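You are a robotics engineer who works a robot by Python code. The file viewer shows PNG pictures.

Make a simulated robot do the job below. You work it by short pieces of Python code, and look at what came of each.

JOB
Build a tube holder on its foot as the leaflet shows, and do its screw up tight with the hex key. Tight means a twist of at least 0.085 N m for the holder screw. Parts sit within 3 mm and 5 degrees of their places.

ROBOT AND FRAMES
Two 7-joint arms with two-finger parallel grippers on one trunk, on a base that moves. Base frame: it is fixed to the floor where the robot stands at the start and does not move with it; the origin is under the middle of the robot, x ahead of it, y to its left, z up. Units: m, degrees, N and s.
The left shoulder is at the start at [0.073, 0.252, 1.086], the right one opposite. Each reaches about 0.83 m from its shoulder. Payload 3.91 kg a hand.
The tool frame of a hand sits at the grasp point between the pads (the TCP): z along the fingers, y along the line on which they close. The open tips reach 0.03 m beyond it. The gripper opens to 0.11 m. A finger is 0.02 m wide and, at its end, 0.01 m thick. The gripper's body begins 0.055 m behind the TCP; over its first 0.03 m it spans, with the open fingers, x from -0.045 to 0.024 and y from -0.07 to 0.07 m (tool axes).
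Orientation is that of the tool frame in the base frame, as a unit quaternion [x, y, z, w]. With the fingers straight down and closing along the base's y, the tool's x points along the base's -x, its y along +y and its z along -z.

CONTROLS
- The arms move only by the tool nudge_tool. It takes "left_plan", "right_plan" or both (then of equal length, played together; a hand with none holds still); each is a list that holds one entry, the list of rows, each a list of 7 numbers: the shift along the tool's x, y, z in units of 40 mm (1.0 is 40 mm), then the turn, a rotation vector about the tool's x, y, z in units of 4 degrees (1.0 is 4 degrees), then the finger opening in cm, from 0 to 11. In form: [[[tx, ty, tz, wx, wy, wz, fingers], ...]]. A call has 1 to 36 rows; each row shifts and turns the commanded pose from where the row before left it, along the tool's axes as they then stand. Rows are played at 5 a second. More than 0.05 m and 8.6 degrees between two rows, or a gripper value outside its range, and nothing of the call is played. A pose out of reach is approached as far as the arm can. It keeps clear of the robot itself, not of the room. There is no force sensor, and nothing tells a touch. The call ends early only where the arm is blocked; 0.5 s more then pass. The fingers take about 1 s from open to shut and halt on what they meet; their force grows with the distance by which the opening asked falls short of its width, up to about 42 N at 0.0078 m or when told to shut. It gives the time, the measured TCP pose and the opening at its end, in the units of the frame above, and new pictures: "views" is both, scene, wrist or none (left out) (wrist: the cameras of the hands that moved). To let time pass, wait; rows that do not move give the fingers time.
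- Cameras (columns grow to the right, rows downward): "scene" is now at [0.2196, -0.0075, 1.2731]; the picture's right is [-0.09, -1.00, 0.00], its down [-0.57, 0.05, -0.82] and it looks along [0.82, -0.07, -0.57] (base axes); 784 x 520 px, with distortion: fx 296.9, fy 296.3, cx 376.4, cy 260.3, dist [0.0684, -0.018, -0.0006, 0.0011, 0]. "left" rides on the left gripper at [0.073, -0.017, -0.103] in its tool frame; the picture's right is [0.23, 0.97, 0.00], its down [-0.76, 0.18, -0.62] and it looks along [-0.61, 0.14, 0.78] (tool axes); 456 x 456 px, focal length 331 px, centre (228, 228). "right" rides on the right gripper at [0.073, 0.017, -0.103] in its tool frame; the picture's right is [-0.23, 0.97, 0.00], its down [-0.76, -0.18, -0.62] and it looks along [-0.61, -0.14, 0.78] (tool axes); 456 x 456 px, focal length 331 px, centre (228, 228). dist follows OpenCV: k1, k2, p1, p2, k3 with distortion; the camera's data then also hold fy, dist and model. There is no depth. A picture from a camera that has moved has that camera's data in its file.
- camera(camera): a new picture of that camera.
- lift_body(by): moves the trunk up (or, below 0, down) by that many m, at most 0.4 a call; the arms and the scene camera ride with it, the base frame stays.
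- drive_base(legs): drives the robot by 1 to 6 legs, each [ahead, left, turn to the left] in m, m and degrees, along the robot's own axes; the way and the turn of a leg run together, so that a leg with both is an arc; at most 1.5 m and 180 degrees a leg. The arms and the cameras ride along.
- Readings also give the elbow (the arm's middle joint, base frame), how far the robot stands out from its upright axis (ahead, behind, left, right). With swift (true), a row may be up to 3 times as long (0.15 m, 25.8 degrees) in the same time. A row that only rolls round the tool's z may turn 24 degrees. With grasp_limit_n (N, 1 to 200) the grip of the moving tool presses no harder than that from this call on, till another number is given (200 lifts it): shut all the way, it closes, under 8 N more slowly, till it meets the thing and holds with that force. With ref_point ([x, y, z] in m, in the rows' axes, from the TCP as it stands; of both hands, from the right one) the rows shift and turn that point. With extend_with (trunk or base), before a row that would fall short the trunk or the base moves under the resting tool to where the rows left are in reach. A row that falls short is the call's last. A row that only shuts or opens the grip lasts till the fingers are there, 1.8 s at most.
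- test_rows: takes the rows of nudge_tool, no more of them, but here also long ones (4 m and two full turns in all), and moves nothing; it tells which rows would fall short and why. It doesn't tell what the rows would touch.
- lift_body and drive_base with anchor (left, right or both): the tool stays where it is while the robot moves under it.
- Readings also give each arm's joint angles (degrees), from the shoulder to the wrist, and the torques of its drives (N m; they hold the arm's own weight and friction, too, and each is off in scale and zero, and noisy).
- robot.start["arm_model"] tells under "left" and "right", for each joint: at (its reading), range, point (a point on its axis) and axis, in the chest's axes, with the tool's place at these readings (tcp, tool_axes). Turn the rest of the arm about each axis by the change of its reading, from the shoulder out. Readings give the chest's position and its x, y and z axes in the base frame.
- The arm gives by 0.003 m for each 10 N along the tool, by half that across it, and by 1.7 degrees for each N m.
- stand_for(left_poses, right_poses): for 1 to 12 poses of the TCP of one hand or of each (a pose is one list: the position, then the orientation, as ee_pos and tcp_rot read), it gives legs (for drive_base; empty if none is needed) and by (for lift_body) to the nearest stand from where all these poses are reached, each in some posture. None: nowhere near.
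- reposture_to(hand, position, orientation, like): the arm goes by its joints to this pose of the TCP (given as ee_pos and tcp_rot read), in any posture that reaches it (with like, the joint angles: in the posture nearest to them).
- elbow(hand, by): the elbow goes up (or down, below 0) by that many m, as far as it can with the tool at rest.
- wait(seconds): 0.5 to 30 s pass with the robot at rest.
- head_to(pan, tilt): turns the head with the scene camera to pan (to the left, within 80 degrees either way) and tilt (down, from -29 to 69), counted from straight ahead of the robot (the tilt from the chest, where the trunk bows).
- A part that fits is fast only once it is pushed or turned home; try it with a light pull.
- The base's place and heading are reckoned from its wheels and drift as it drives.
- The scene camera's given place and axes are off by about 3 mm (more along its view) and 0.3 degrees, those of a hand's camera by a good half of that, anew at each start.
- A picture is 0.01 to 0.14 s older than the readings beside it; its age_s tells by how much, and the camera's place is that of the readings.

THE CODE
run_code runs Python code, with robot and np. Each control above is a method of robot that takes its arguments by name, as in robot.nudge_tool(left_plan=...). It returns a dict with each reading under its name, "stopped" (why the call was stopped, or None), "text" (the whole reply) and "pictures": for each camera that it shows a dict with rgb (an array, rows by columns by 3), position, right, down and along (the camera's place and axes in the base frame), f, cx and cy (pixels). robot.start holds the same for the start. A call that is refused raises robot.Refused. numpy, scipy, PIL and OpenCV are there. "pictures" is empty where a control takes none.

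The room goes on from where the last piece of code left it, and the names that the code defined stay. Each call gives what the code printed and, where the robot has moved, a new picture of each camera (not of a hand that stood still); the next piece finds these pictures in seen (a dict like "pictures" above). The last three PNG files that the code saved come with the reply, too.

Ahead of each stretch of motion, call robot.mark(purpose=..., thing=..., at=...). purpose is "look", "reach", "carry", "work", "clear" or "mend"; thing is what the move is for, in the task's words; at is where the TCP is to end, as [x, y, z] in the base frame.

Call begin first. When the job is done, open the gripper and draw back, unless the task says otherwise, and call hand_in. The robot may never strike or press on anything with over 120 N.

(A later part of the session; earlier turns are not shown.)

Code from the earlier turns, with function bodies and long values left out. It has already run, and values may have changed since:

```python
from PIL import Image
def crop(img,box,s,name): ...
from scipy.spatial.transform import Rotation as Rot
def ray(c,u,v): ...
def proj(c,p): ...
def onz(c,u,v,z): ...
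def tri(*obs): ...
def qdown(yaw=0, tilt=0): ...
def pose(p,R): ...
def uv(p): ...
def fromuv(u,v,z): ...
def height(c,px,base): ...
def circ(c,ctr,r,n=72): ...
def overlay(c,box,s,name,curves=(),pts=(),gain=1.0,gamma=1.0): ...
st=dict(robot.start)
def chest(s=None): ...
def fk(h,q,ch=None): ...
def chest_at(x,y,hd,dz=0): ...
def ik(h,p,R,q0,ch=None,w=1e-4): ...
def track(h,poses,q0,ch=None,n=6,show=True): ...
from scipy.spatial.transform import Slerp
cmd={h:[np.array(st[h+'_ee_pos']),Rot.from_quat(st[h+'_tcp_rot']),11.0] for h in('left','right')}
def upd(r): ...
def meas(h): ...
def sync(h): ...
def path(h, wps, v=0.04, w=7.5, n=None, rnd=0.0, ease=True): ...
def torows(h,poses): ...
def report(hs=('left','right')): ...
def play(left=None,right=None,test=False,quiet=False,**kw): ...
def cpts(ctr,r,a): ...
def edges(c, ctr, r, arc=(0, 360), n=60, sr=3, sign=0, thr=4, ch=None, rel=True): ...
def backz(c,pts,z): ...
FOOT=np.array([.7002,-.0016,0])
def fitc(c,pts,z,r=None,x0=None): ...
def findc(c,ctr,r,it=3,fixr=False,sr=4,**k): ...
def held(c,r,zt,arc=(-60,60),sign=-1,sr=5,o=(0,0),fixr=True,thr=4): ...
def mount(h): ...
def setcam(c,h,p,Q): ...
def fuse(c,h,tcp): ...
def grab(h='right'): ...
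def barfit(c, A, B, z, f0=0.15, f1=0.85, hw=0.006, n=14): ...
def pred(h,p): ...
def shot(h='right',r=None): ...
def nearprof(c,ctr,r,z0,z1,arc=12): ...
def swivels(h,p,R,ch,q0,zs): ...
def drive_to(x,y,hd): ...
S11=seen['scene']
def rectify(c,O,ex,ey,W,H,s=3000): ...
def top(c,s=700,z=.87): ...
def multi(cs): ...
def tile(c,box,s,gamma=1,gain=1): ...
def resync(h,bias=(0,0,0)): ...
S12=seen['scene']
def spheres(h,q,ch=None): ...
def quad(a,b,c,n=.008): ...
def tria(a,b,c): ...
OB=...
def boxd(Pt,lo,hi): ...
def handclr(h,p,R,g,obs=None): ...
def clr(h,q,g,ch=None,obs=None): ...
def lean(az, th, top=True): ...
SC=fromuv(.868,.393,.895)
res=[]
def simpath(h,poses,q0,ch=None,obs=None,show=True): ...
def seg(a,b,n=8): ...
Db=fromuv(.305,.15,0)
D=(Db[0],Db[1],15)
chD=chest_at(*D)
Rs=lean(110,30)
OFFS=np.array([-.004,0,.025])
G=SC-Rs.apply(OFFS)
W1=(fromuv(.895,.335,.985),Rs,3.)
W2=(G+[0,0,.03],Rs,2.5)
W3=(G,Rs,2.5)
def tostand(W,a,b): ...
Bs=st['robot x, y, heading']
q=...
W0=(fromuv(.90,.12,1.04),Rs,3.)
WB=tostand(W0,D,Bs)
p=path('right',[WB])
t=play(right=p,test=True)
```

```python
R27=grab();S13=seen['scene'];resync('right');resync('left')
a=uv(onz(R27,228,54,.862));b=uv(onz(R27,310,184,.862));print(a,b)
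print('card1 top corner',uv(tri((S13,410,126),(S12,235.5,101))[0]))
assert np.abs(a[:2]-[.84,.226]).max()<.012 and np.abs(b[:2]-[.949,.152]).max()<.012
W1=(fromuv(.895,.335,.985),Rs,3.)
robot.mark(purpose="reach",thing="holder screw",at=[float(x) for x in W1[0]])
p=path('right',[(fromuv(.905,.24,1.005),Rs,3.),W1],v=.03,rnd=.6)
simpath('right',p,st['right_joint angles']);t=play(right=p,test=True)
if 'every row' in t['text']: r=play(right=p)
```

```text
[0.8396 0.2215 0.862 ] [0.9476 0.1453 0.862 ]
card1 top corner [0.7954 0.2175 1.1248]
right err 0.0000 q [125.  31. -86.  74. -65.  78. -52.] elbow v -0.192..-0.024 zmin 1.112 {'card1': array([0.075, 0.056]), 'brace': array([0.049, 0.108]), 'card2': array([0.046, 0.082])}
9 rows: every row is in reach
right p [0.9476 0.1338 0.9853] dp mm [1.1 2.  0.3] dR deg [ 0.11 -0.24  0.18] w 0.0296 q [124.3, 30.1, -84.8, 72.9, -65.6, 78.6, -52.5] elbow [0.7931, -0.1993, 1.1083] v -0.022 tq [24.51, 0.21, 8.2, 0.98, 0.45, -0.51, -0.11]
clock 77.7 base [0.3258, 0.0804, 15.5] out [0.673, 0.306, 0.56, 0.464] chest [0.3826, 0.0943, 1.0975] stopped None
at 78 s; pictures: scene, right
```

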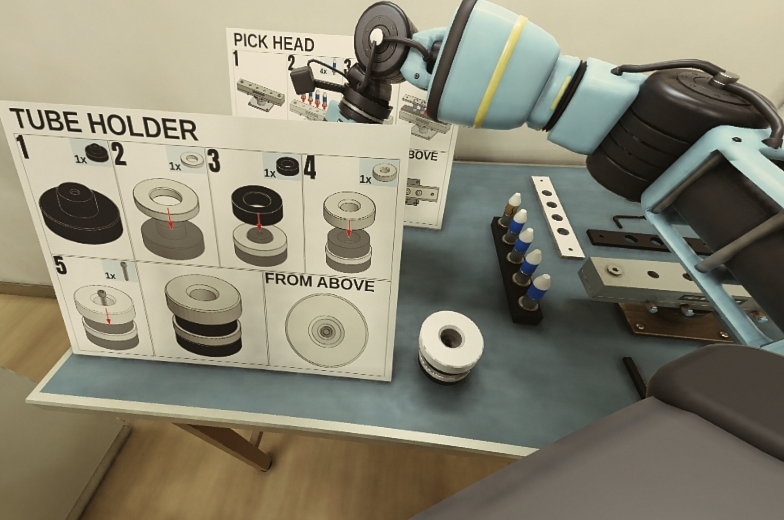

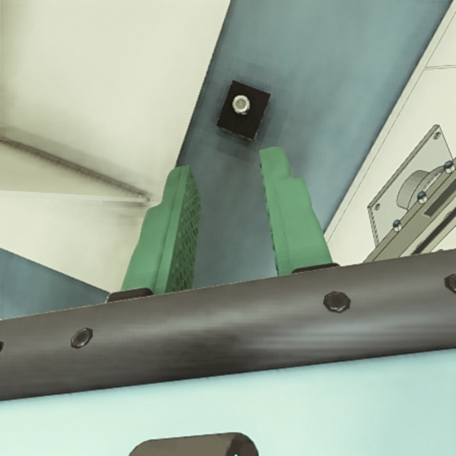

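```python
R28=grab()
c1,r1,res,e1=findc(R28,onz(R28,241,103.5,.898),.005,sign=-1,sr=3);print(c1,uv(c1),r1,res)
print('brace foot',uv(onz(R28,150,198,.862)))
overlay(R28,(205,70,285,150),11,'a.png',[circ(R28,c1,r1,24)],gamma=.8)
assert np.abs(uv(c1)[:2]-[.868,.393]).max()<.015
SC=np.array([c1[0],c1[1],.895]);G=SC-Rs.apply(OFFS)
robot.mark(purpose="reach",thing="holder screw",at=[float(x) for x in G])
p=path('right',[(G+[0,0,.032],Rs,2.6)],v=.025)
simpath('right',p,st['right_joint angles']);r=play(right=p)
```

```text
[0.937  0.1902 0.898 ] [0.873  0.3899 0.898 ] 0.005052558042157217 0.09068920285352491
brace foot [0.8277 0.3064 0.862 ]
right err 0.0000 q [122.  24. -86.  70. -68.  74. -51.] elbow v -0.016..0.016 zmin 1.094 {'card1': array([0.07 , 0.027]), 'brace': array([0.04 , 0.082]), 'card2': array([0.05 , 0.087])}
right p [0.9395 0.1815 0.9508] dp mm [-0.6 -0.2  0.1] dR deg [ 0.11 -0.24  0.18] w 0.0265 q [122.8, 23.8, -88.0, 69.7, -66.3, 73.5, -51.4] elbow [0.7973, -0.1623, 1.0971] v 0.015 tq [24.6, 0.1, 8.16, 1.34, 0.46, -0.56, -0.08]
clock 78.8 base [0.3258, 0.0804, 15.5] out [0.679, 0.306, 0.56, 0.428] chest [0.3822, 0.0928, 1.096] stopped None
at 79 s; pictures: scene, right, a.png
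```

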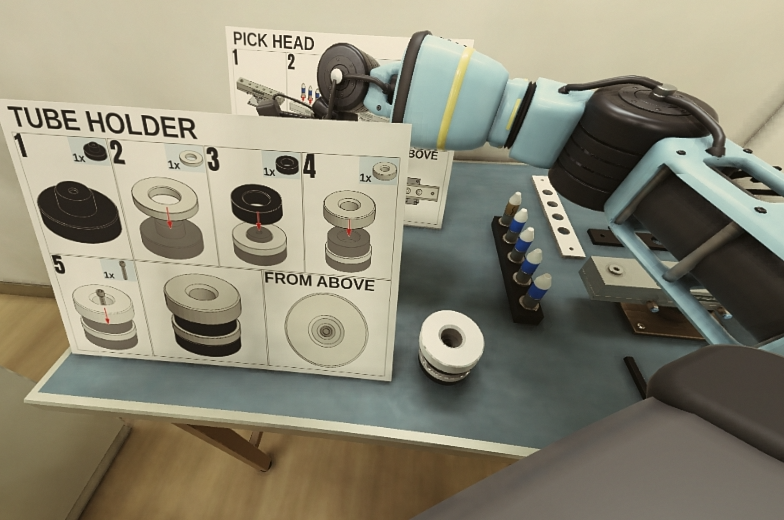

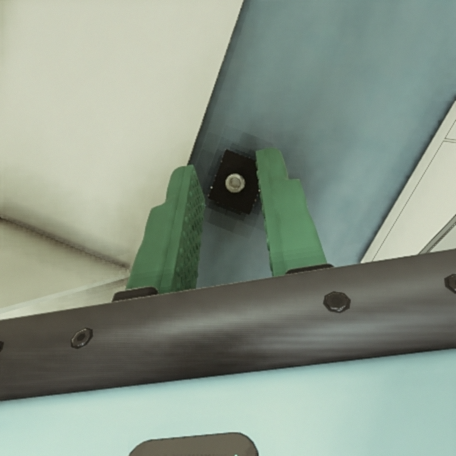

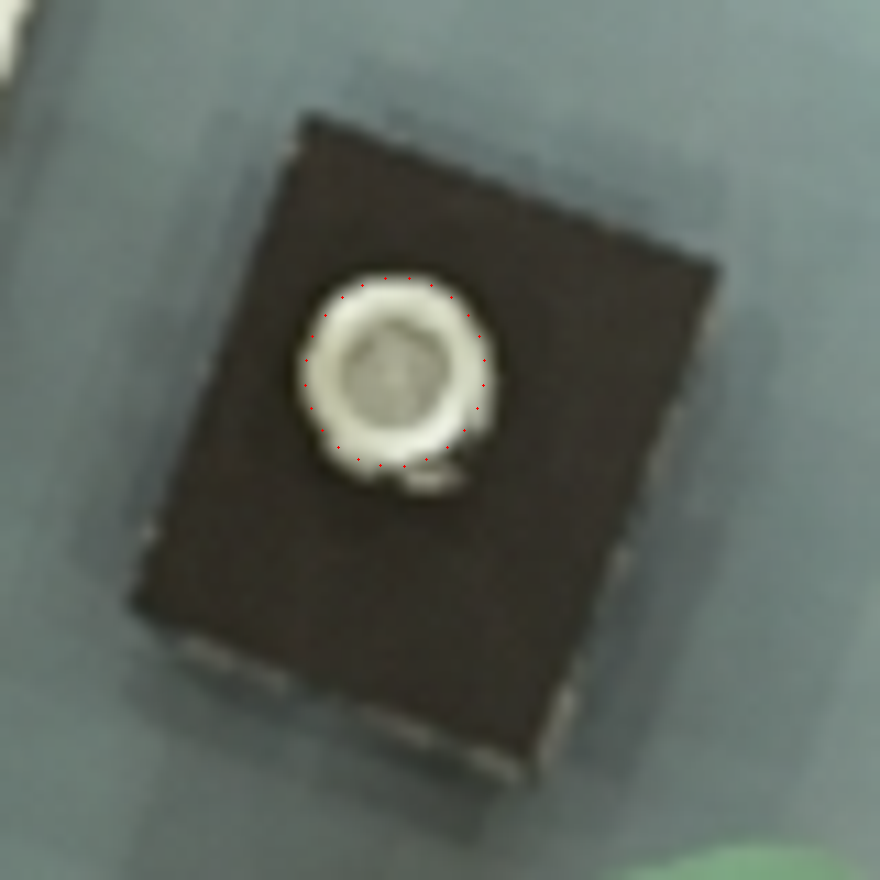

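```python
R29=grab()
c2,r2,res,e2=findc(R29,onz(R29,235,183,.898),.005,sign=-1,sr=3)
for z in(.894,.897,.900,.903):print(fitc(R28,e1,z)[:2],fitc(R29,e2,z)[:2])
print(tri((R28,*proj(R28,c1)[0]),(R29,*proj(R29,c2)[0])))
print('block',tri((R28,205+307/11-.5,70+113/11-.5),(R29,226,150)))
overlay(R29,(195,140,275,220),11,'a.png',[circ(R29,c2,r2,24)],gamma=.7)
print(R29['tcp'][0],cmd['right'][0])
```

```text
(array([0.9366, 0.191 , 0.894 ]), np.float64(0.005146929802941291)) (array([0.9358, 0.1906, 0.894 ]), np.float64(0.005130440292348343))
(array([0.9369, 0.1904, 0.897 ]), np.float64(0.0050761517050118355)) (array([0.9361, 0.1907, 0.897 ]), np.float64(0.005046165637929978))
(array([0.9372, 0.1898, 0.9   ]), np.float64(0.005005369302484079)) (array([0.9363, 0.1908, 0.9   ]), np.float64(0.004961886281745033))
(array([0.9375, 0.1893, 0.903 ]), np.float64(0.004934582512276394)) (array([0.9366, 0.1909, 0.903 ]), np.float64(0.004877602242303284))
(array([0.9363, 0.1907, 0.8954]), [0.00040002606942458196, 0.0004000260694241154])
block (array([0.9269, 0.2081, 0.8785]), [0.00033461309150759235, 0.00033461309150741193])
[0.9398 0.1812 0.9507] [0.9401 0.1817 0.9507]
at 79 s; pictures: a.png
```

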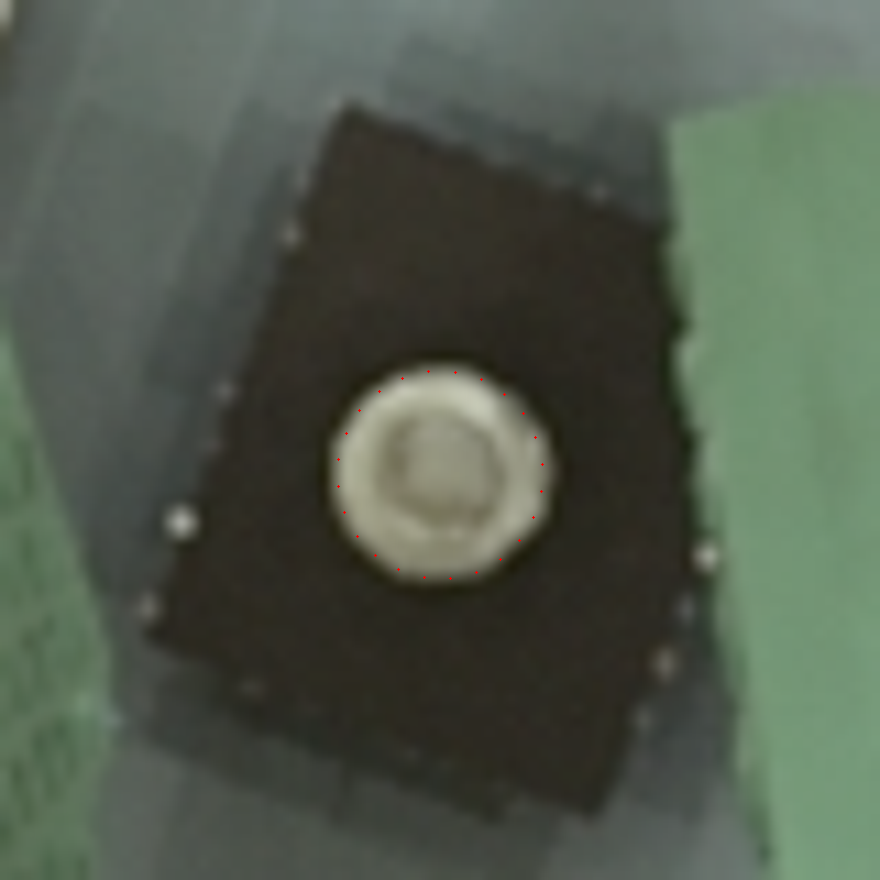

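```python
OFFS=np.array([-.003,0,.023]);SC=np.array([.9362,.1907,.8955]);G=SC-Rs.apply(OFFS)+[.0002,.0003,0]
robot.mark(purpose="reach",thing="holder screw",at=[float(x) for x in G])
p=[(G+[0,0,dz],Rs,g) for dz,g in((.026,2.2),(.014,2.2),(.005,2.2),(.001,2.2),(0,2.2),(0,0.0))]
r=play(right=p,views='wrist');R30=shot('right',r);z0=st['right_ee_pos'][2]
if .007<st['right_gripper_width']<.0115:
    robot.mark(purpose="carry",thing="holder screw out of its block",at=[float(x) for x in G+[0,0,.03]])
    r=play(right=[(G+[0,0,dz],Rs,0.0) for dz in(.002,.004,.006)],views='wrist');R31=shot('right',r);print('rose',st['right_ee_pos'][2]-z0)
    Image.fromarray(np.hstack([tile(R30,(190,140,270,220),8,.7),tile(R31,(190,140,270,220),8,.7)])).save('a.png')
```

```text
right p [0.9382 0.182  0.918 ] dp mm [-1.2 -0.6  1.1] dR deg [ 0.11 -0.24  0.18] w 0.0084 q [119.8, 23.8, -88.7, 70.2, -68.0, 70.9, -52.2] elbow [0.7982, -0.1629, 1.0794] v 0.015 tq [25.4, -0.5, 8.5, 1.06, 0.57, -0.43, -0.12]
clock 80.5 base [0.3258, 0.0804, 15.5] out [0.678, 0.306, 0.56, 0.428] chest [0.3822, 0.0928, 1.096] stopped None
right p [0.9394 0.1833 0.9245] dp mm [-0.   0.7  1.6] dR deg [ 0.11 -0.24  0.18] w 0.0084 q [120.3, 23.8, -88.5, 70.2, -67.8, 71.4, -52.0] elbow [0.8022, -0.1634, 1.0822] v 0.015 tq [25.39, -0.62, 8.82, 1.12, 0.61, -0.37, -0.11]
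clock 81.4 base [0.3258, 0.0804, 15.5] out [0.678, 0.306, 0.56, 0.428] chest [0.3822, 0.0929, 1.096] stopped None
rose 0.00649999999999995
at 81 s; pictures: scene, right, a.png
```

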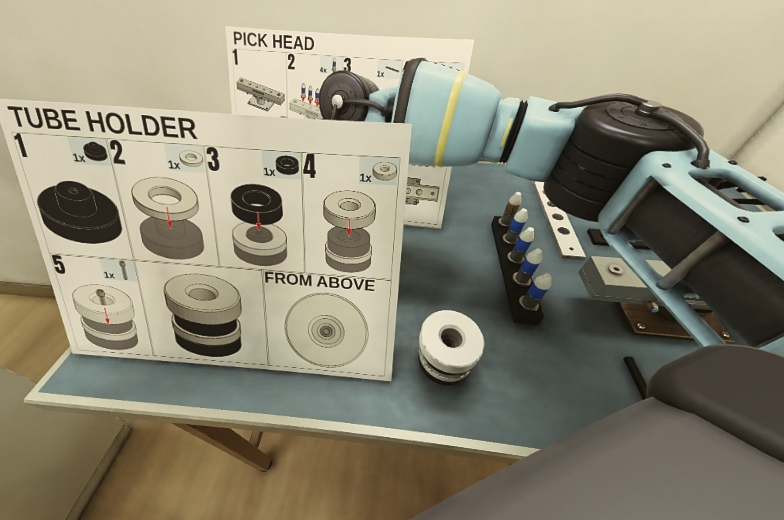

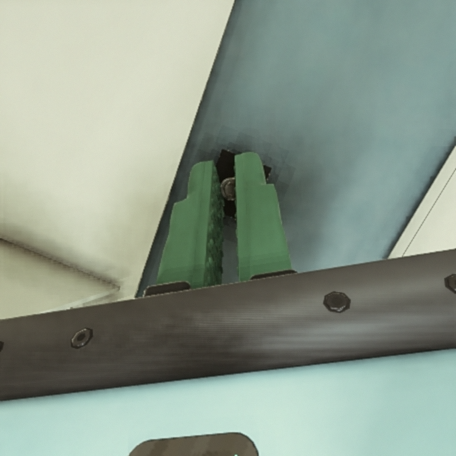

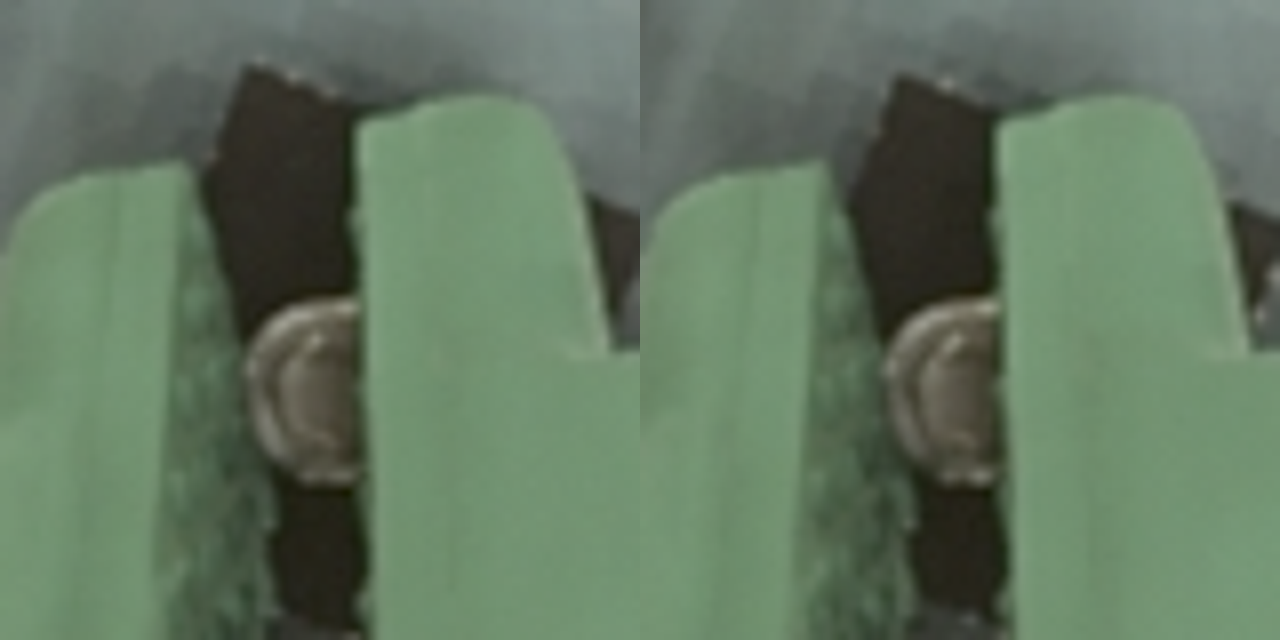

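```python
robot.mark(purpose="carry",thing="holder screw into the cap",at=[0.70,0.0,0.955])
p=[(G+[0,0,dz],Rs,0.0) for dz in(.013,.024)]
cmd0=list(cmd['right']);cmd['right']=list(p[-1])
p+=path('right',[(G+[0,0,.045],Rs),(W1[0],Rs),(fromuv(.905,.24,1.005),Rs),(fromuv(.885,.13,1.035),Rs)],v=.035,rnd=.5)
cmd['right']=cmd0
simpath('right',p,st['right_joint angles']);t=play(right=p,test=True)
assert 'every row' in t['text']
r=play(right=p)
KEY=np.array([.594,-.517,.891])
for ub,vb,hd in((.25,.17,-8),(.23,.17,-5),(.22,.19,-8),(.24,.2,-12),(.2,.17,0),(.2,.15,-5)):
    b=fromuv(ub,vb,0);ch=chest_at(b[0],b[1],hd);print(ub,vb,hd,b[:2])
    print('   key',swivels('right',KEY,qdown(-74),ch,np.array([125,50,-90,90,-88,88,-110.]),(.02,)))
    for az in(50,80):
        R_=lean(az,30);print('   cap',az,swivels('right',np.array([.703,.001,.936])-R_.apply(OFFS),R_,ch,np.array([120,20,-90,100,-70,70,-20.]),(.02,)))
    q,e=ik('left',np.array([.703,.001,1.0]),qdown(-30),np.array(st['left_joint angles']),ch,w=1e-3);print('   left',np.round(q),'%.4f'%e,uv(fk('left',q,ch)[2][3]),{k:np.round(x,3) for k,x in clr('left',q,1,ch).items() if min(x)<.06})
```

```text
right err 0.0000 q [130.  62. -82.  96. -59.  88. -56.] elbow v -0.202..0.016 zmin 1.086 {'card1': array([0.07 , 0.028]), 'brace': array([0.035, 0.077]), 'card2': array([0.042, 0.079])}
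12 rows: every row is in reach
right p [ 0.8916 -0.0663  1.0347] dp mm [-0.5 -0.3 -0.3] dR deg [ 0.11 -0.24  0.18] w 0.0084 q [126.5, 61.9, -79.3, 96.3, -59.8, 89.1, -56.2] elbow [0.7143, -0.3693, 1.1156] v -0.205 tq [18.49, -1.62, 8.83, 0.42, 0.7, -0.35, -0.05]
clock 84.3 base [0.3258, 0.0804, 15.5] out [0.566, 0.305, 0.56, 0.602] chest [0.3823, 0.0949, 1.1006] stopped None
0.25 0.17 -8 [0.281  0.1114]
   key (['dz0.02 v-0.41 e0.000'], array([  66.,   95.,  -40.,  100.,  -87.,   85., -107.]))
   cap 50 (['dz0.02 v-0.25 e0.000'], array([ 125.,   41.,  -87.,  130., -101.,   67.,   35.]))
   cap 80 (['dz0.02 v-0.25 e0.000'], array([125.,  42., -88., 121., -80.,  63., -10.]))
   left [ 136.    6.  -89.   94.  -75.   91. -113.] 0.0000 [0.6262 0.4567 1.1744] {'card1': array([0.019, 0.069]), 'stack': array([0.044, 0.16 ])}
0.23 0.17 -5 [0.2615 0.1158]
   key (['dz0.02 v-0.40 e0.000'], array([  80.,   96.,  -54.,   97.,  -87.,   85., -108.]))
   cap 50 (['dz0.02 v-0.25 e0.000'], array([ 125.,   45.,  -87.,  129., -100.,   67.,   33.]))
   cap 80 (['dz0.02 v-0.25 e0.000'], array([125.,  45., -89., 120., -79.,  63., -12.]))
   left [ 136.    1.  -89.   86.  -75.   92. -119.] 0.0000 [0.5941 0.4484 1.1721] {'card1': array([0.019, 0.072]), 'stack': array([0.044, 0.16 ])}
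0.22 0.19 -8 [0.2561 0.1375]
   key (['dz0.01 v-0.38 e0.001'], array([ 168.,   86., -141.,   90.,  -87.,   86., -112.]))
   cap 50 (['dz0.02 v-0.24 e0.000'], array([125.,  44., -88., 126., -98.,  65.,  27.]))
   cap 80 (['dz0.02 v-0.24 e0.000'], array([125.,  44., -89., 116., -77.,  64., -18.]))
   left [ 135.    1.  -90.   84.  -75.   92. -118.] 0.0000 [0.5984 0.4497 1.1712] {'card1': array([0.019, 0.072]), 'stack': array([0.044, 0.16 ])}
0.24 0.2 -12 [0.2778 0.1429]
   key (['dz0.02 v-0.38 e0.000'], array([ 155.,   83., -129.,   90.,  -86.,   85., -112.]))
   cap 50 (['dz0.02 v-0.24 e0.000'], array([125.,  41., -87., 127., -98.,  65.,  27.]))
   cap 80 (['dz0.02 v-0.24 e0.000'], array([125.,  41., -88., 117., -77.,  64., -18.]))
   left [ 136.    6.  -89.   92.  -75.   92. -111.] 0.0000 [0.6355 0.4583 1.1738] {'card1': array([0.019, 0.066]), 'stack': array([0.044, 0.16 ])}
0.2 0.17 0 [0.2322 0.1223]
   key (['dz0.02 v-0.39 e0.000'], array([  95.,   99.,  -69.,   94.,  -86.,   85., -111.]))
   cap 50 (['dz0.02 v-0.24 e0.000'], array([126.,  51., -88., 128., -99.,  66.,  30.]))
   cap 80 (['dz0.02 v-0.25 e0.000'], array([126.,  52., -89., 118., -78.,  63., -15.]))
   left [ 135.   -8.  -90.   72.  -76.   93. -130.] 0.0000 [0.5428 0.4269 1.1684] {'card1': array([0.019, 0.072]), 'stack': array([0.044, 0.16 ])}
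0.2 0.15 -5 [0.2279 0.1028]
   key (['dz0.01 v-0.41 e0.002'], array([ 168.,   88., -139.,   94.,  -89.,   88., -106.]))
   cap 50 (['dz0.02 v-0.24 e0.000'], array([125.,  40., -88., 122., -99.,  66.,  29.]))
   cap 80 (['dz0.02 v-0.25 e0.000'], array([125.,  40., -89., 112., -78.,  63., -15.]))
   left [ 135.    2.  -90.   82.  -76.   93. -125.] 0.0000 [0.5647 0.4372 1.1675] {'card1': array([0.019, 0.072]), 'stack': array([0.044, 0.16 ])}
at 84 s; pictures: scene, right
```

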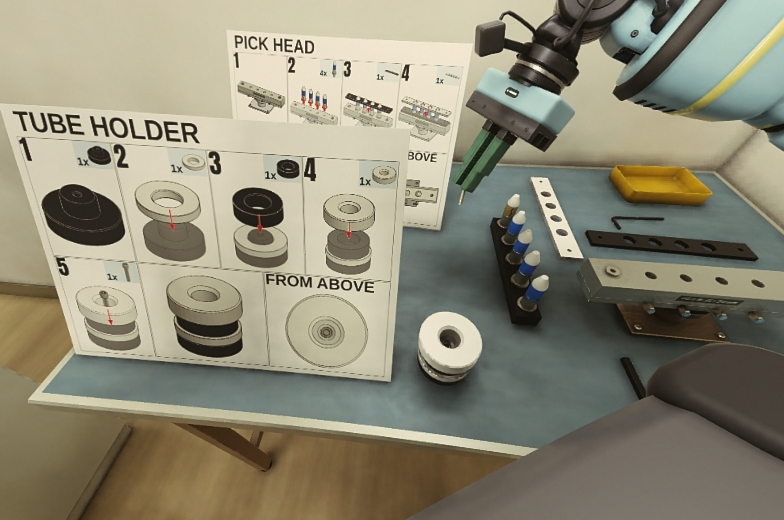

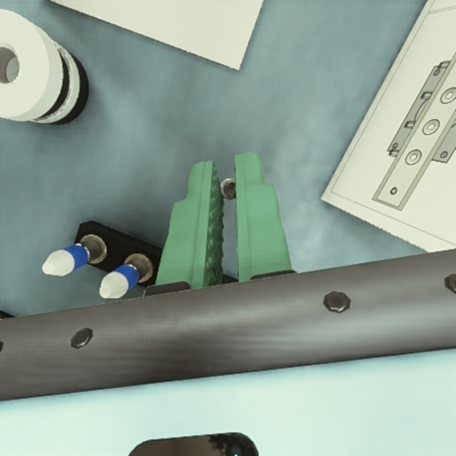

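```python
S14=seen['scene'];R32=grab();p_,Q_=R32['tcp']
hd_=p_+Q_.apply(OFFS)
overlay(S14,(435,160,495,220),14,'a.png',pts=proj(S14,[hd_,hd_-[0,0,.033]]),gamma=.8)
Eb=fromuv(.225,.185,0);Es=(Eb[0],Eb[1],-10);Bs=st['robot x, y, heading']
for f in(.25,.5,.75,1):
    s_=np.array(Bs)+f*(np.array(Es)-Bs);ch=chest_at(*s_)
    print(f,{k:np.round(min(x),3) for k,x in clr('right',st['right_joint angles'],1,ch).items() if min(x)<.08},uv(fk('right',st['right_joint angles'],ch)[2][3]),'L',{k:np.round(min(x),3) for k,x in clr('left',st['left_joint angles'],11,ch).items() if min(x)<.1})
r=drive_to(*Es)
```

```text
0.25 {'nozz': np.float64(0.062)} [ 0.717  -0.2405  1.1102] L {}
0.5 {'nozz': np.float64(0.055), 'pick': np.float64(0.073)} [ 0.6511 -0.2775  1.1102] L {}
0.75 {'nozz': np.float64(0.067), 'pick': np.float64(0.045)} [ 0.5805 -0.309   1.1102] L {}
1 {'pick': np.float64(0.045)} [ 0.5057 -0.3345  1.1102] L {'card1': np.float64(0.091)}
left p [0.6891 0.2954 1.1119] dp mm [3.6 3.5 0.6] dR deg [-0.05 -0.11  0.13] w 0.11 q [144.5, 50.9, -78.7, 116.9, -62.2, 108.4, -141.1] elbow [0.6145, 0.5747, 1.1892] v 0.695 tq [9.19, -1.54, 8.13, -3.64, -0.1, -0.05, -0.12]
right p [ 0.7209 -0.2338  1.0351] dp mm [6.2 1.5 0.1] dR deg [-0.01 -0.33  0.22] w 0.0084 q [126.5, 61.8, -79.3, 96.2, -59.8, 89.1, -56.1] elbow [0.4364, -0.4321, 1.1154] v -0.327 tq [19.16, -0.91, 8.75, 0.84, 0.53, -0.5, -0.05]
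clock 86.2 base [0.257, 0.1288, -8.5] out [0.566, 0.305, 0.56, 0.602] chest [0.3177, 0.12, 1.1002] stopped None
at 86 s; pictures: scene, right, left, a.png
```

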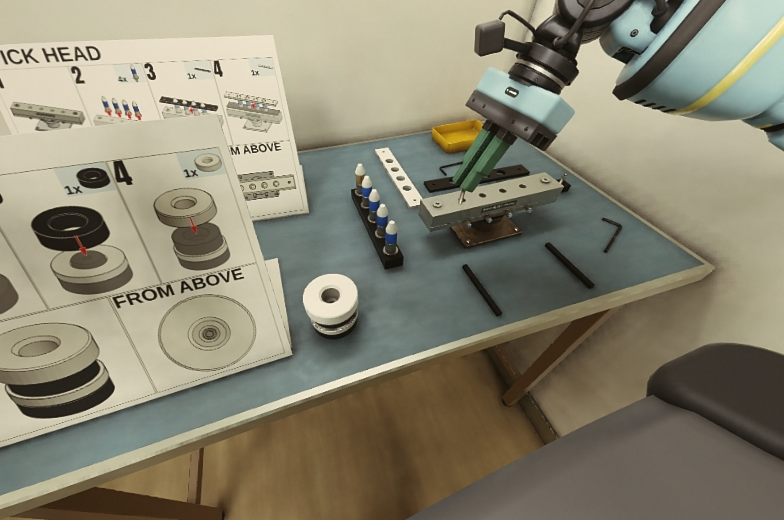

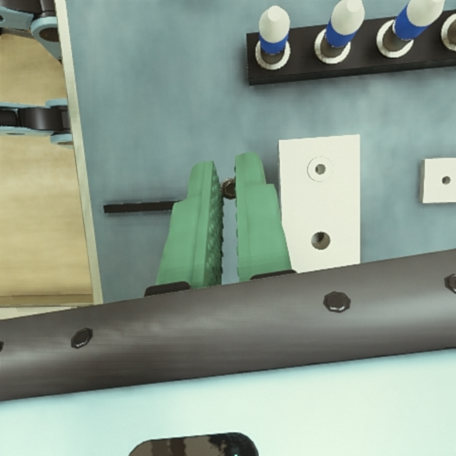

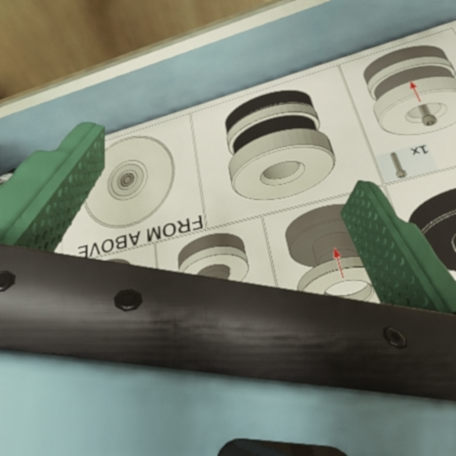

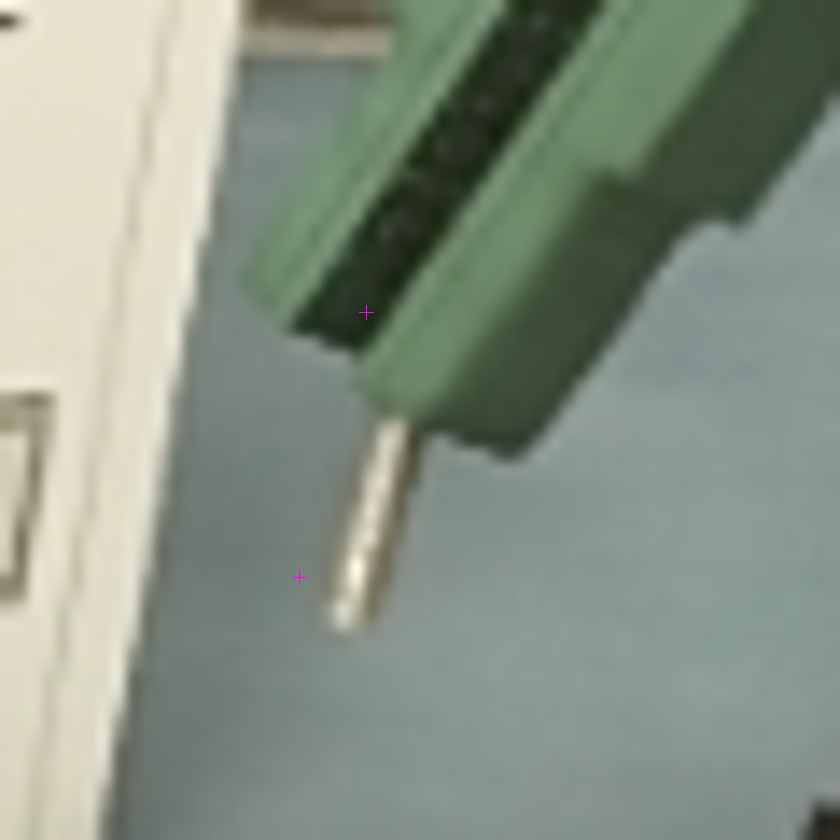

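```python
S15=seen['scene'];R33=grab();L4=grab('left');resync('right');resync('left')
cs=findc(S15,onz(S15,330.5,296,.924),.0372,arc=(-90,90),sign=-1,sr=3,fixr=True)[0];print(cs)
c_old=findc(S11,onz(S11,323,283,.924),.0372,arc=(-90,90),sign=-1,sr=3,fixr=True)[0];print(c_old,FOOT)
FOOT[:2]=cs[:2]+(FOOT[:2]-c_old[:2]);print(FOOT)
AZ=84;Rp=lean(AZ,30);dirn=np.array([np.cos(np.radians(AZ)),np.sin(np.radians(AZ)),0])
tg=FOOT+[0,0,.982]-.04*dirn-Rp.apply(OFFS)
robot.mark(purpose="carry",thing="holder screw into the cap",at=[float(x) for x in FOOT+[0,0,.936]-Rp.apply(OFFS)])
p=path('right',[(tg+[.005,-.05,.025],Rp),(tg,Rp)],v=.035,rnd=.6)
simpath('right',p,st['right_joint angles']);t=play(right=p,test=True)
if 'every row' in t['text']: r=play(right=p)
```

```text
[0.6988 0.0031 0.924 ]
[ 0.6976 -0.001   0.924 ] [0.7031 0.0012 0.    ]
[0.7043 0.0052 0.    ]
right err 0.0000 q [126.  46. -83. 114. -69.  71. -25.] elbow v -0.327..-0.265 zmin 1.115 {'pick': array([0.05 , 0.148]), 'stack': array([0.046, 0.158])}
8 rows: every row is in reach
right p [ 0.6991 -0.0428  1.0026] dp mm [-0.1  0.6 -0.8] dR deg [-0.03  0.18  0.  ] w 0.0084 q [127.2, 46.1, -83.7, 113.8, -68.7, 71.0, -25.0] elbow [0.5171, -0.3869, 1.1179] v -0.265 tq [19.1, -0.56, 8.74, 0.3, 0.28, -0.76, -0.15]
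clock 88.3 base [0.2569, 0.1289, -8.5] out [0.516, 0.306, 0.56, 0.538] chest [0.3186, 0.1191, 1.097] stopped None
at 88 s; pictures: scene, right
```

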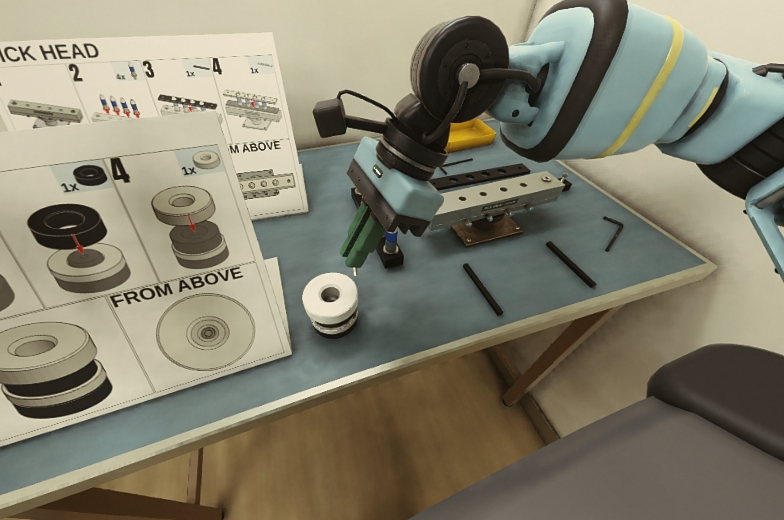

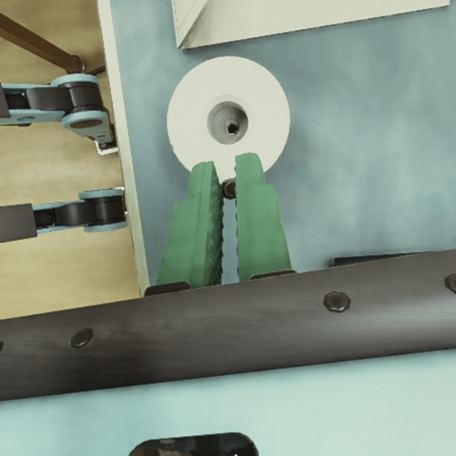

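```python
R34=grab();p_,Q_=R34['tcp']
cc,cr,res,e=findc(R34,onz(R34,228.5,120,.923),.0375,arc=(-115,115),sign=-1,sr=5);print('rim',cc,cr,res)
bb,br_,res,e=findc(R34,[cc[0],cc[1],.9228],.0126,sign=1,sr=3,thr=2);print('bore',bb,br_,res)
# screw head in the hand
hd_=p_+Q_.apply(OFFS)+[0,0,.003]
e=edges(R30,R30['tcp'][0]+R30['tcp'][1].apply(OFFS)+[0,0,.003],.005,arc=(95,290),rel=False,sign=-1,sr=3,thr=2)
h0=fitc(R30,e,R30['tcp'][0][2]+R30['tcp'][1].apply(OFFS)[2]+.003,.005,R30['tcp'][0]+R30['tcp'][1].apply(OFFS));print(h0,R30['tcp'][1].inv().apply(h0[0]-[0,0,.003]-R30['tcp'][0]))
overlay(R34,(195,88,265,208),9,'a.png',[circ(R34,bb,br_),circ(R34,[bb[0],bb[1],.898],.0036,20),circ(R34,[bb[0],bb[1],.891],.003,20),circ(R34,hd_,.005,24)],gamma=.7)
print(p_,cmd['right'][0])
```

```text
rim [0.7027 0.004  0.923 ] 0.03722838810188775 0.057090021784597655
bore [0.7028 0.0037 0.9228] 0.012486483853406755 0.05989238408702583
(array([0.9368, 0.1909, 0.8991]), 0.005, 0.11173486660668402) [-0.0035  0.0012  0.0227]
[ 0.699  -0.0422  1.0025] [ 0.6992 -0.0434  1.0034]
at 88 s; pictures: a.png
```

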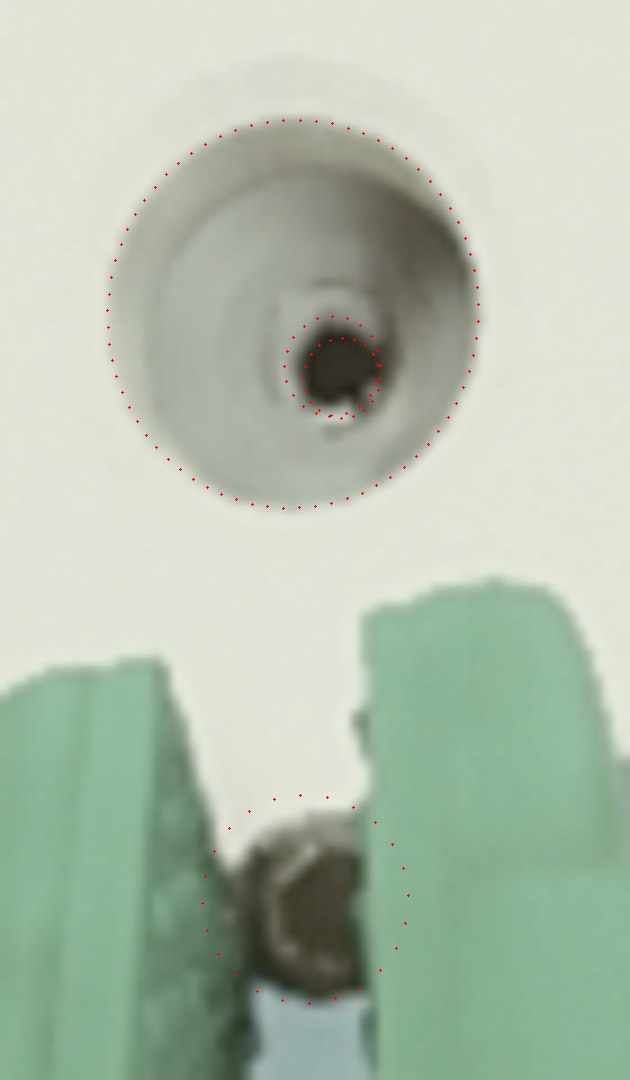

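```python
FOOT[:2]=[.7028,.0038];OFFS=np.array([-.0035,0.0002,.0228])
G=FOOT+[0,0,.9395]-Rp.apply(OFFS)+[0,-.0005,.0005]
p=path('right',[(G+[0,0,.032],Rp),(G,Rp)],v=.018,rnd=.4)
p+=[p[-1]]
r=play(right=p,views='wrist');R35=shot('right',r);p_,Q_=R35['tcp']
def rimfit(c,z=.923,r=.0373):
    e=np.vstack([edges(c,FOOT+[0,0,z],r,arc=a,rel=False,sign=-1,sr=5,n=30) for a in((AZ-115,AZ+115),)])
    return fitc(c,e,z,r,FOOT),fitc(c,e,z,None,FOOT)
a=rimfit(R35);print(a);hd_=p_+Q_.apply(OFFS);print('head',hd_,'tip',hd_+(Q_*Rs.inv()).apply([0,0,-.033]))
overlay(R35,(130,80,330,280),5,'a.png',[circ(R35,a[0][0],.0373),circ(R35,hd_+[0,0,.003],.005,24),circ(R35,a[0][0],.0125)],gamma=.8)
```

```text
right p [ 0.7027 -0.0037  0.9606] dp mm [ 1.   1.3 -0.9] dR deg [-0.03  0.18  0.  ] w 0.0084 q [123.3, 40.8, -86.2, 114.3, -75.5, 66.0, -20.5] elbow [0.5398, -0.3632, 1.1032] v -0.237 tq [19.35, -0.13, 8.95, 0.86, 0.23, -0.71, 0.0]
clock 89.8 base [0.2569, 0.129, -8.5] out [0.513, 0.306, 0.56, 0.511] chest [0.3187, 0.1191, 1.097] stopped None
((array([0.7026, 0.0036, 0.923 ]), 0.0373, 0.034491936055779104), (array([0.7026, 0.0036, 0.923 ]), np.float64(0.03733236801404917), 0.0371883763782381))
head [0.703  0.0042 0.9399] tip [0.7028 0.0042 0.9069]
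at 90 s; pictures: scene, right, a.png
```

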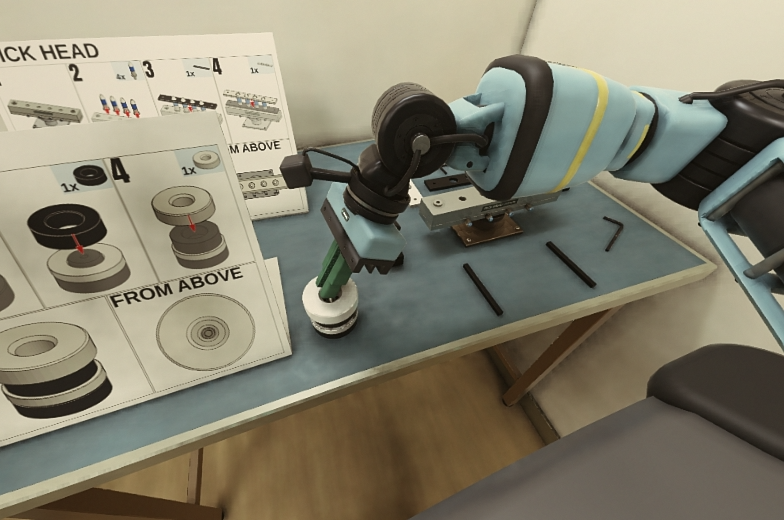

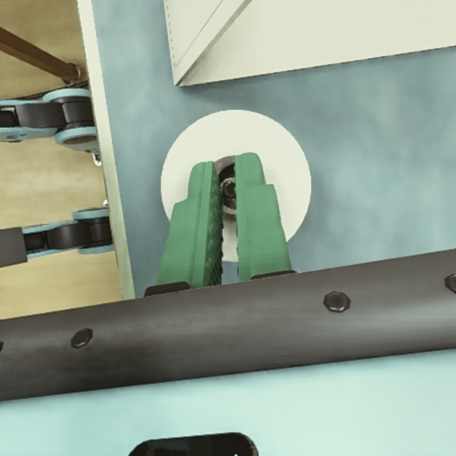

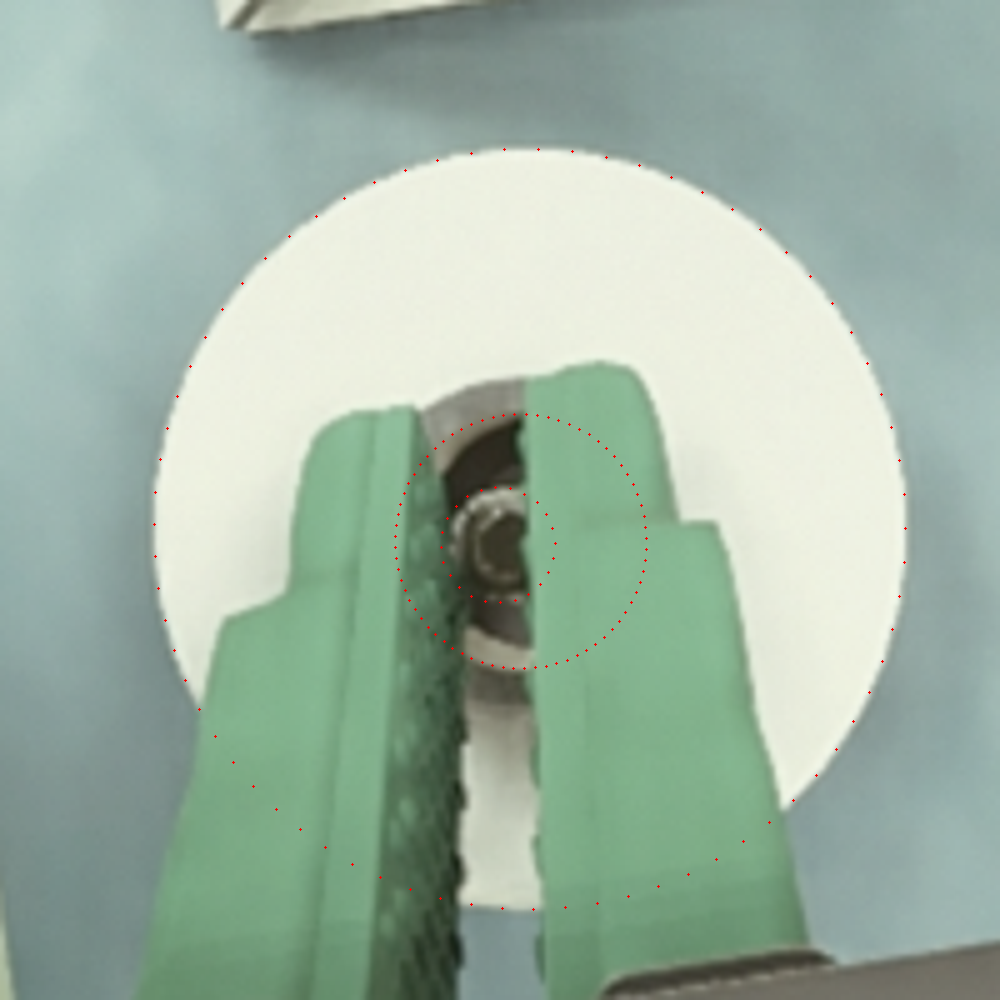

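```python
c0=cmd['right'][0]+[-.0002,-.0005,0]
r=play(right=[(c0+[0,0,-.002],Rp,0.0),(c0+[0,0,-.0045],Rp,0.0),(c0+[0,0,-.0045],Rp,0.0)],views='wrist');R36=shot('right',r);p_,Q_=R36['tcp']
a=rimfit(R36);hd_=p_+Q_.apply(OFFS);tip=hd_+(Q_*Rs.inv()).apply([0,0,-.033]);err=(tip-a[0][0])[:2];print('tip',tip,'err mm',err*1e3)
if np.linalg.norm(err)<.0006:
    robot.mark(purpose="clear",thing="holder screw",at=[float(x) for x in cmd['right'][0]])
    r=play(right=[(cmd['right'][0],Rp,2.0)],views='wrist');R37=shot('right',r)
    overlay(R37,(180,130,290,240),9,'a.png',gamma=.6)
```

```text
right p [ 0.7014 -0.0036  0.9564] dp mm [-0.1  1.9 -0.6] dR deg [-0.03  0.18  0.  ] w 0.0084 q [122.8, 41.0, -86.5, 114.5, -76.0, 65.6, -20.6] elbow [0.5358, -0.3628, 1.1006] v -0.237 tq [19.45, -0.56, 9.32, 0.62, 0.27, -0.79, -0.11]
clock 90.7 base [0.2569, 0.129, -8.5] out [0.513, 0.306, 0.56, 0.512] chest [0.3185, 0.1191, 1.097] stopped None
tip [0.7018 0.0035 0.9019] err mm [-0.5014 -0.2015]
right p [ 0.7014 -0.0034  0.9565] dp mm [-0.1  2.1 -0.5] dR deg [-0.03  0.18  0.  ] w 0.0202 q [122.8, 41.0, -86.5, 114.5, -76.0, 65.6, -20.6] elbow [0.5358, -0.3628, 1.1006] v -0.237 tq [19.79, -0.58, 9.01, 0.86, 0.31, -0.62, -0.12]
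clock 91.3 base [0.2569, 0.129, -8.5] out [0.513, 0.306, 0.56, 0.512] chest [0.3186, 0.1191, 1.097] stopped None
at 91 s; pictures: scene, right, a.png
```

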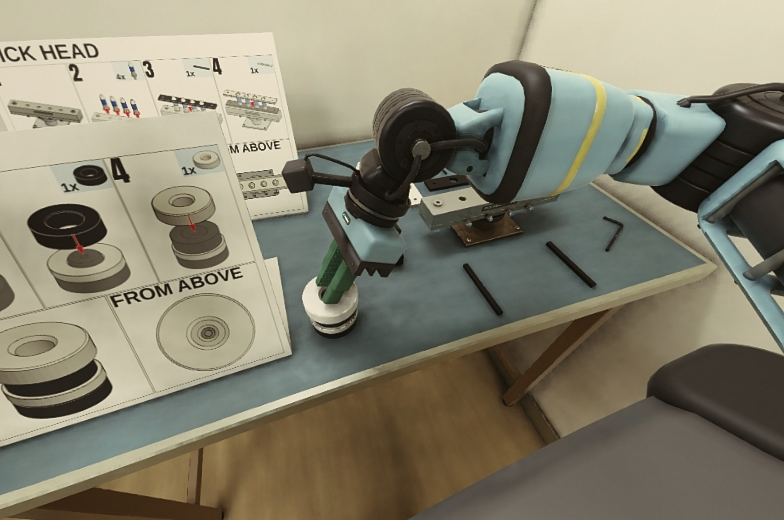

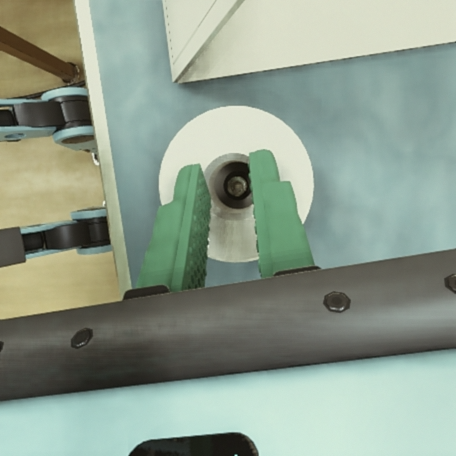

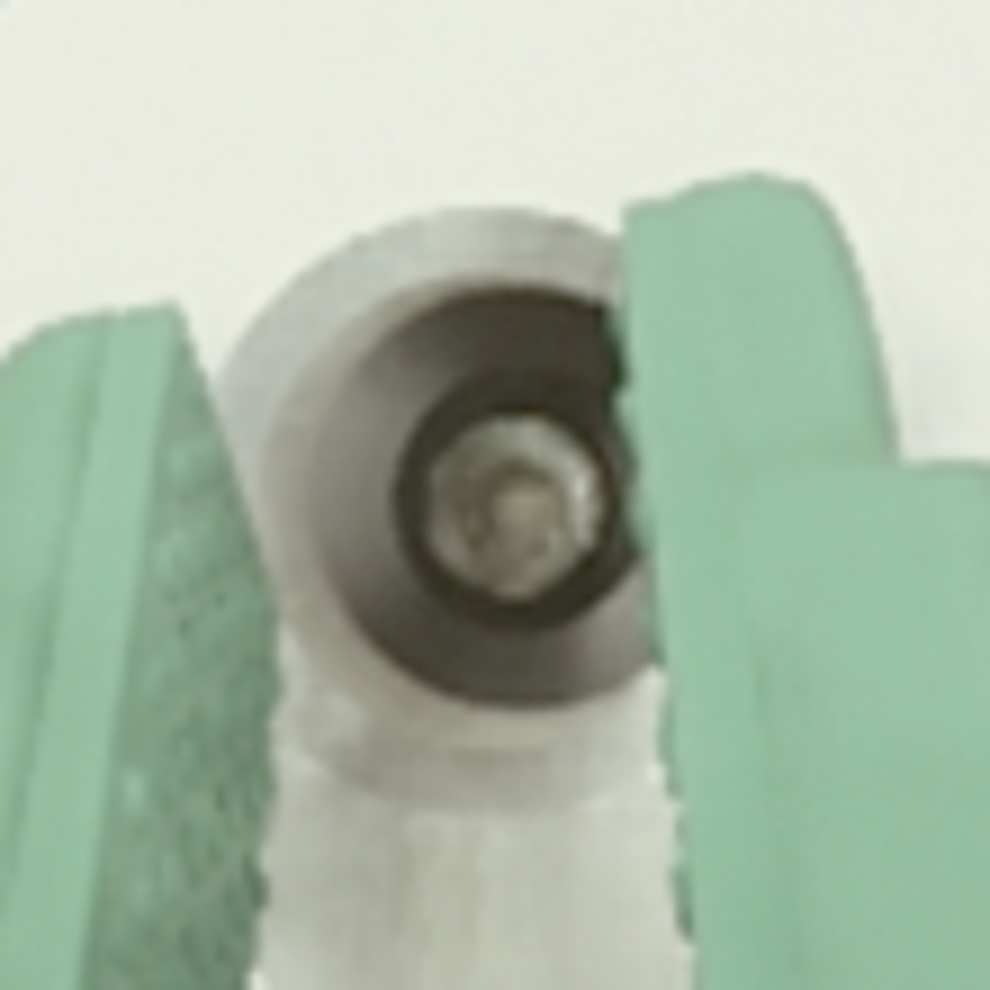

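```python
a=rimfit(R37);print(a[0]);FOOT[:2]=a[0][0][:2]
c2,r2,res,e2=findc(R37,onz(R37,237,186,.91),.005,sign=-1,sr=3,thr=2)
for z in(.90,.905,.91,.915,.92):print(fitc(R37,e2,z))
S16=seen['scene']
bias=np.r_[FOOT[:2]-cs[:2],0];print(bias)
A,B,C=[onz(S15,*x,.8625)+bias for x in((605,250.5),(621.5,225),(603.5,218))];print(A,B,C)
overlay(S15,(585,205,640,260),14,'a.png',gamma=.7)
print('table right edge v',uv(onz(S15,714,268,.86))+uv(bias),uv(onz(S15,560,165,.86))+uv(bias))
```

```text
(array([0.7025, 0.0038, 0.923 ]), 0.0373, 0.03438163448656745)
(array([0.7015, 0.0037, 0.9   ]), np.float64(0.005209137505873561), 0.060391527052939833)
(array([0.702 , 0.0037, 0.905 ]), np.float64(0.005065918437199959), 0.05862174533712971)
(array([0.7025, 0.0038, 0.91  ]), np.float64(0.004922702884914186), 0.05690724104157746)
(array([0.703 , 0.0038, 0.915 ]), np.float64(0.004779491141576252), 0.05521110263259545)
(array([0.7035, 0.0038, 0.92  ]), np.float64(0.004636283516595953), 0.05351675893092199)
[0.0037 0.0007 0.    ]
[ 0.5855 -0.4753  0.8625] [ 0.612  -0.5648  0.8625] [ 0.6418 -0.5562  0.8625]
table right edge v [ 0.5904 -0.4721  0.86  ] [ 0.9418 -0.4638  0.86  ]
at 91 s; pictures: a.png
```

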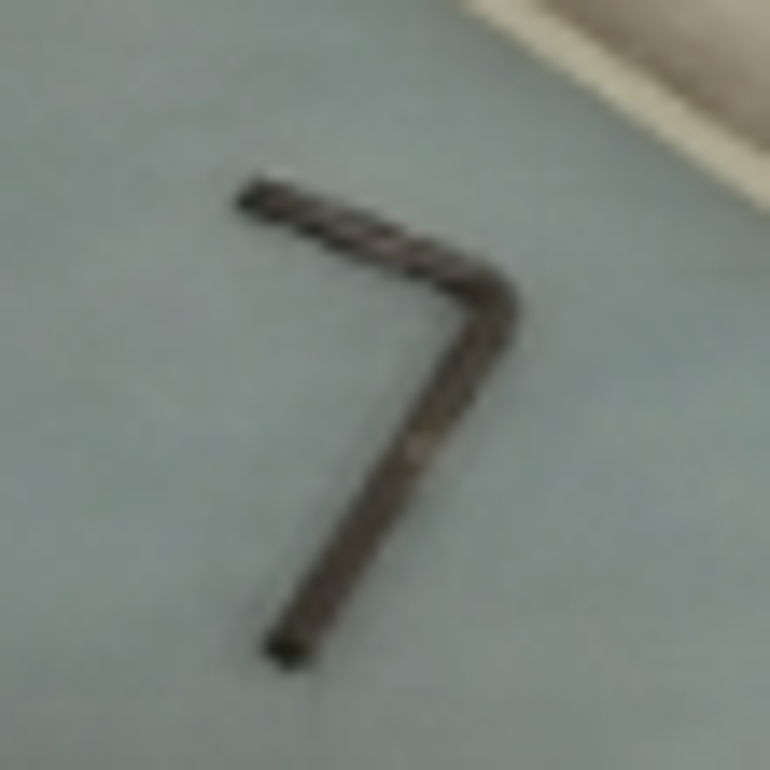

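```python
c0=cmd['right'][0].copy()
KG=B+(A-B)/np.linalg.norm(A-B)*.052
Qk=qdown(-73.5)
p=path('right',[(c0+[0,-.005,.035],Rp,2.0),([.68,-.30,1.01],Rot.concatenate([Rp,Qk]).mean([.45,.55]),3),([KG[0],KG[1],.955],Qk,3.0)],rnd=.7)
ev=pred('right',p);print(np.round(ev[:,0],3));simpath('right',p,st['right_joint angles']);t=play(right=p,test=True)
print(swivels('right',np.array([KG[0],KG[1],.89]),Qk,chest(),np.array([125,70,-90,90,-88,88,-110.]),(0,.02,.05)))
```

```text
right elbow v -0.391..-0.245 u 0.391..0.601 z min 1.094 err 0.0000 q end [ 127.   87.  -87.   92.  -89.  100. -110.]
[-0.245 -0.258 -0.277 -0.296 -0.312 -0.325 -0.336 -0.345 -0.354 -0.363
 -0.372 -0.379 -0.384 -0.388 -0.39  -0.391]
right err 0.0000 q [ 127.   87.  -87.   92.  -89.  100. -110.] elbow v -0.391..-0.245 zmin 1.094 {'card1': array([0.054, 0.115]), 'nozz': array([0.059, 0.13 ]), 'pick': array([0.011, 0.114]), 'stack': array([0.014, 0.119])}
16 rows: every row is in reach
(['dz-0.00 v-0.39 e0.000', 'dz0.01 v-0.39 e0.001', 'dz0.02 v-0.39 e0.004'], array([ 168.,   85., -142.,   92.,  -86.,   86., -110.]))
at 91 s; pictures: scene
```

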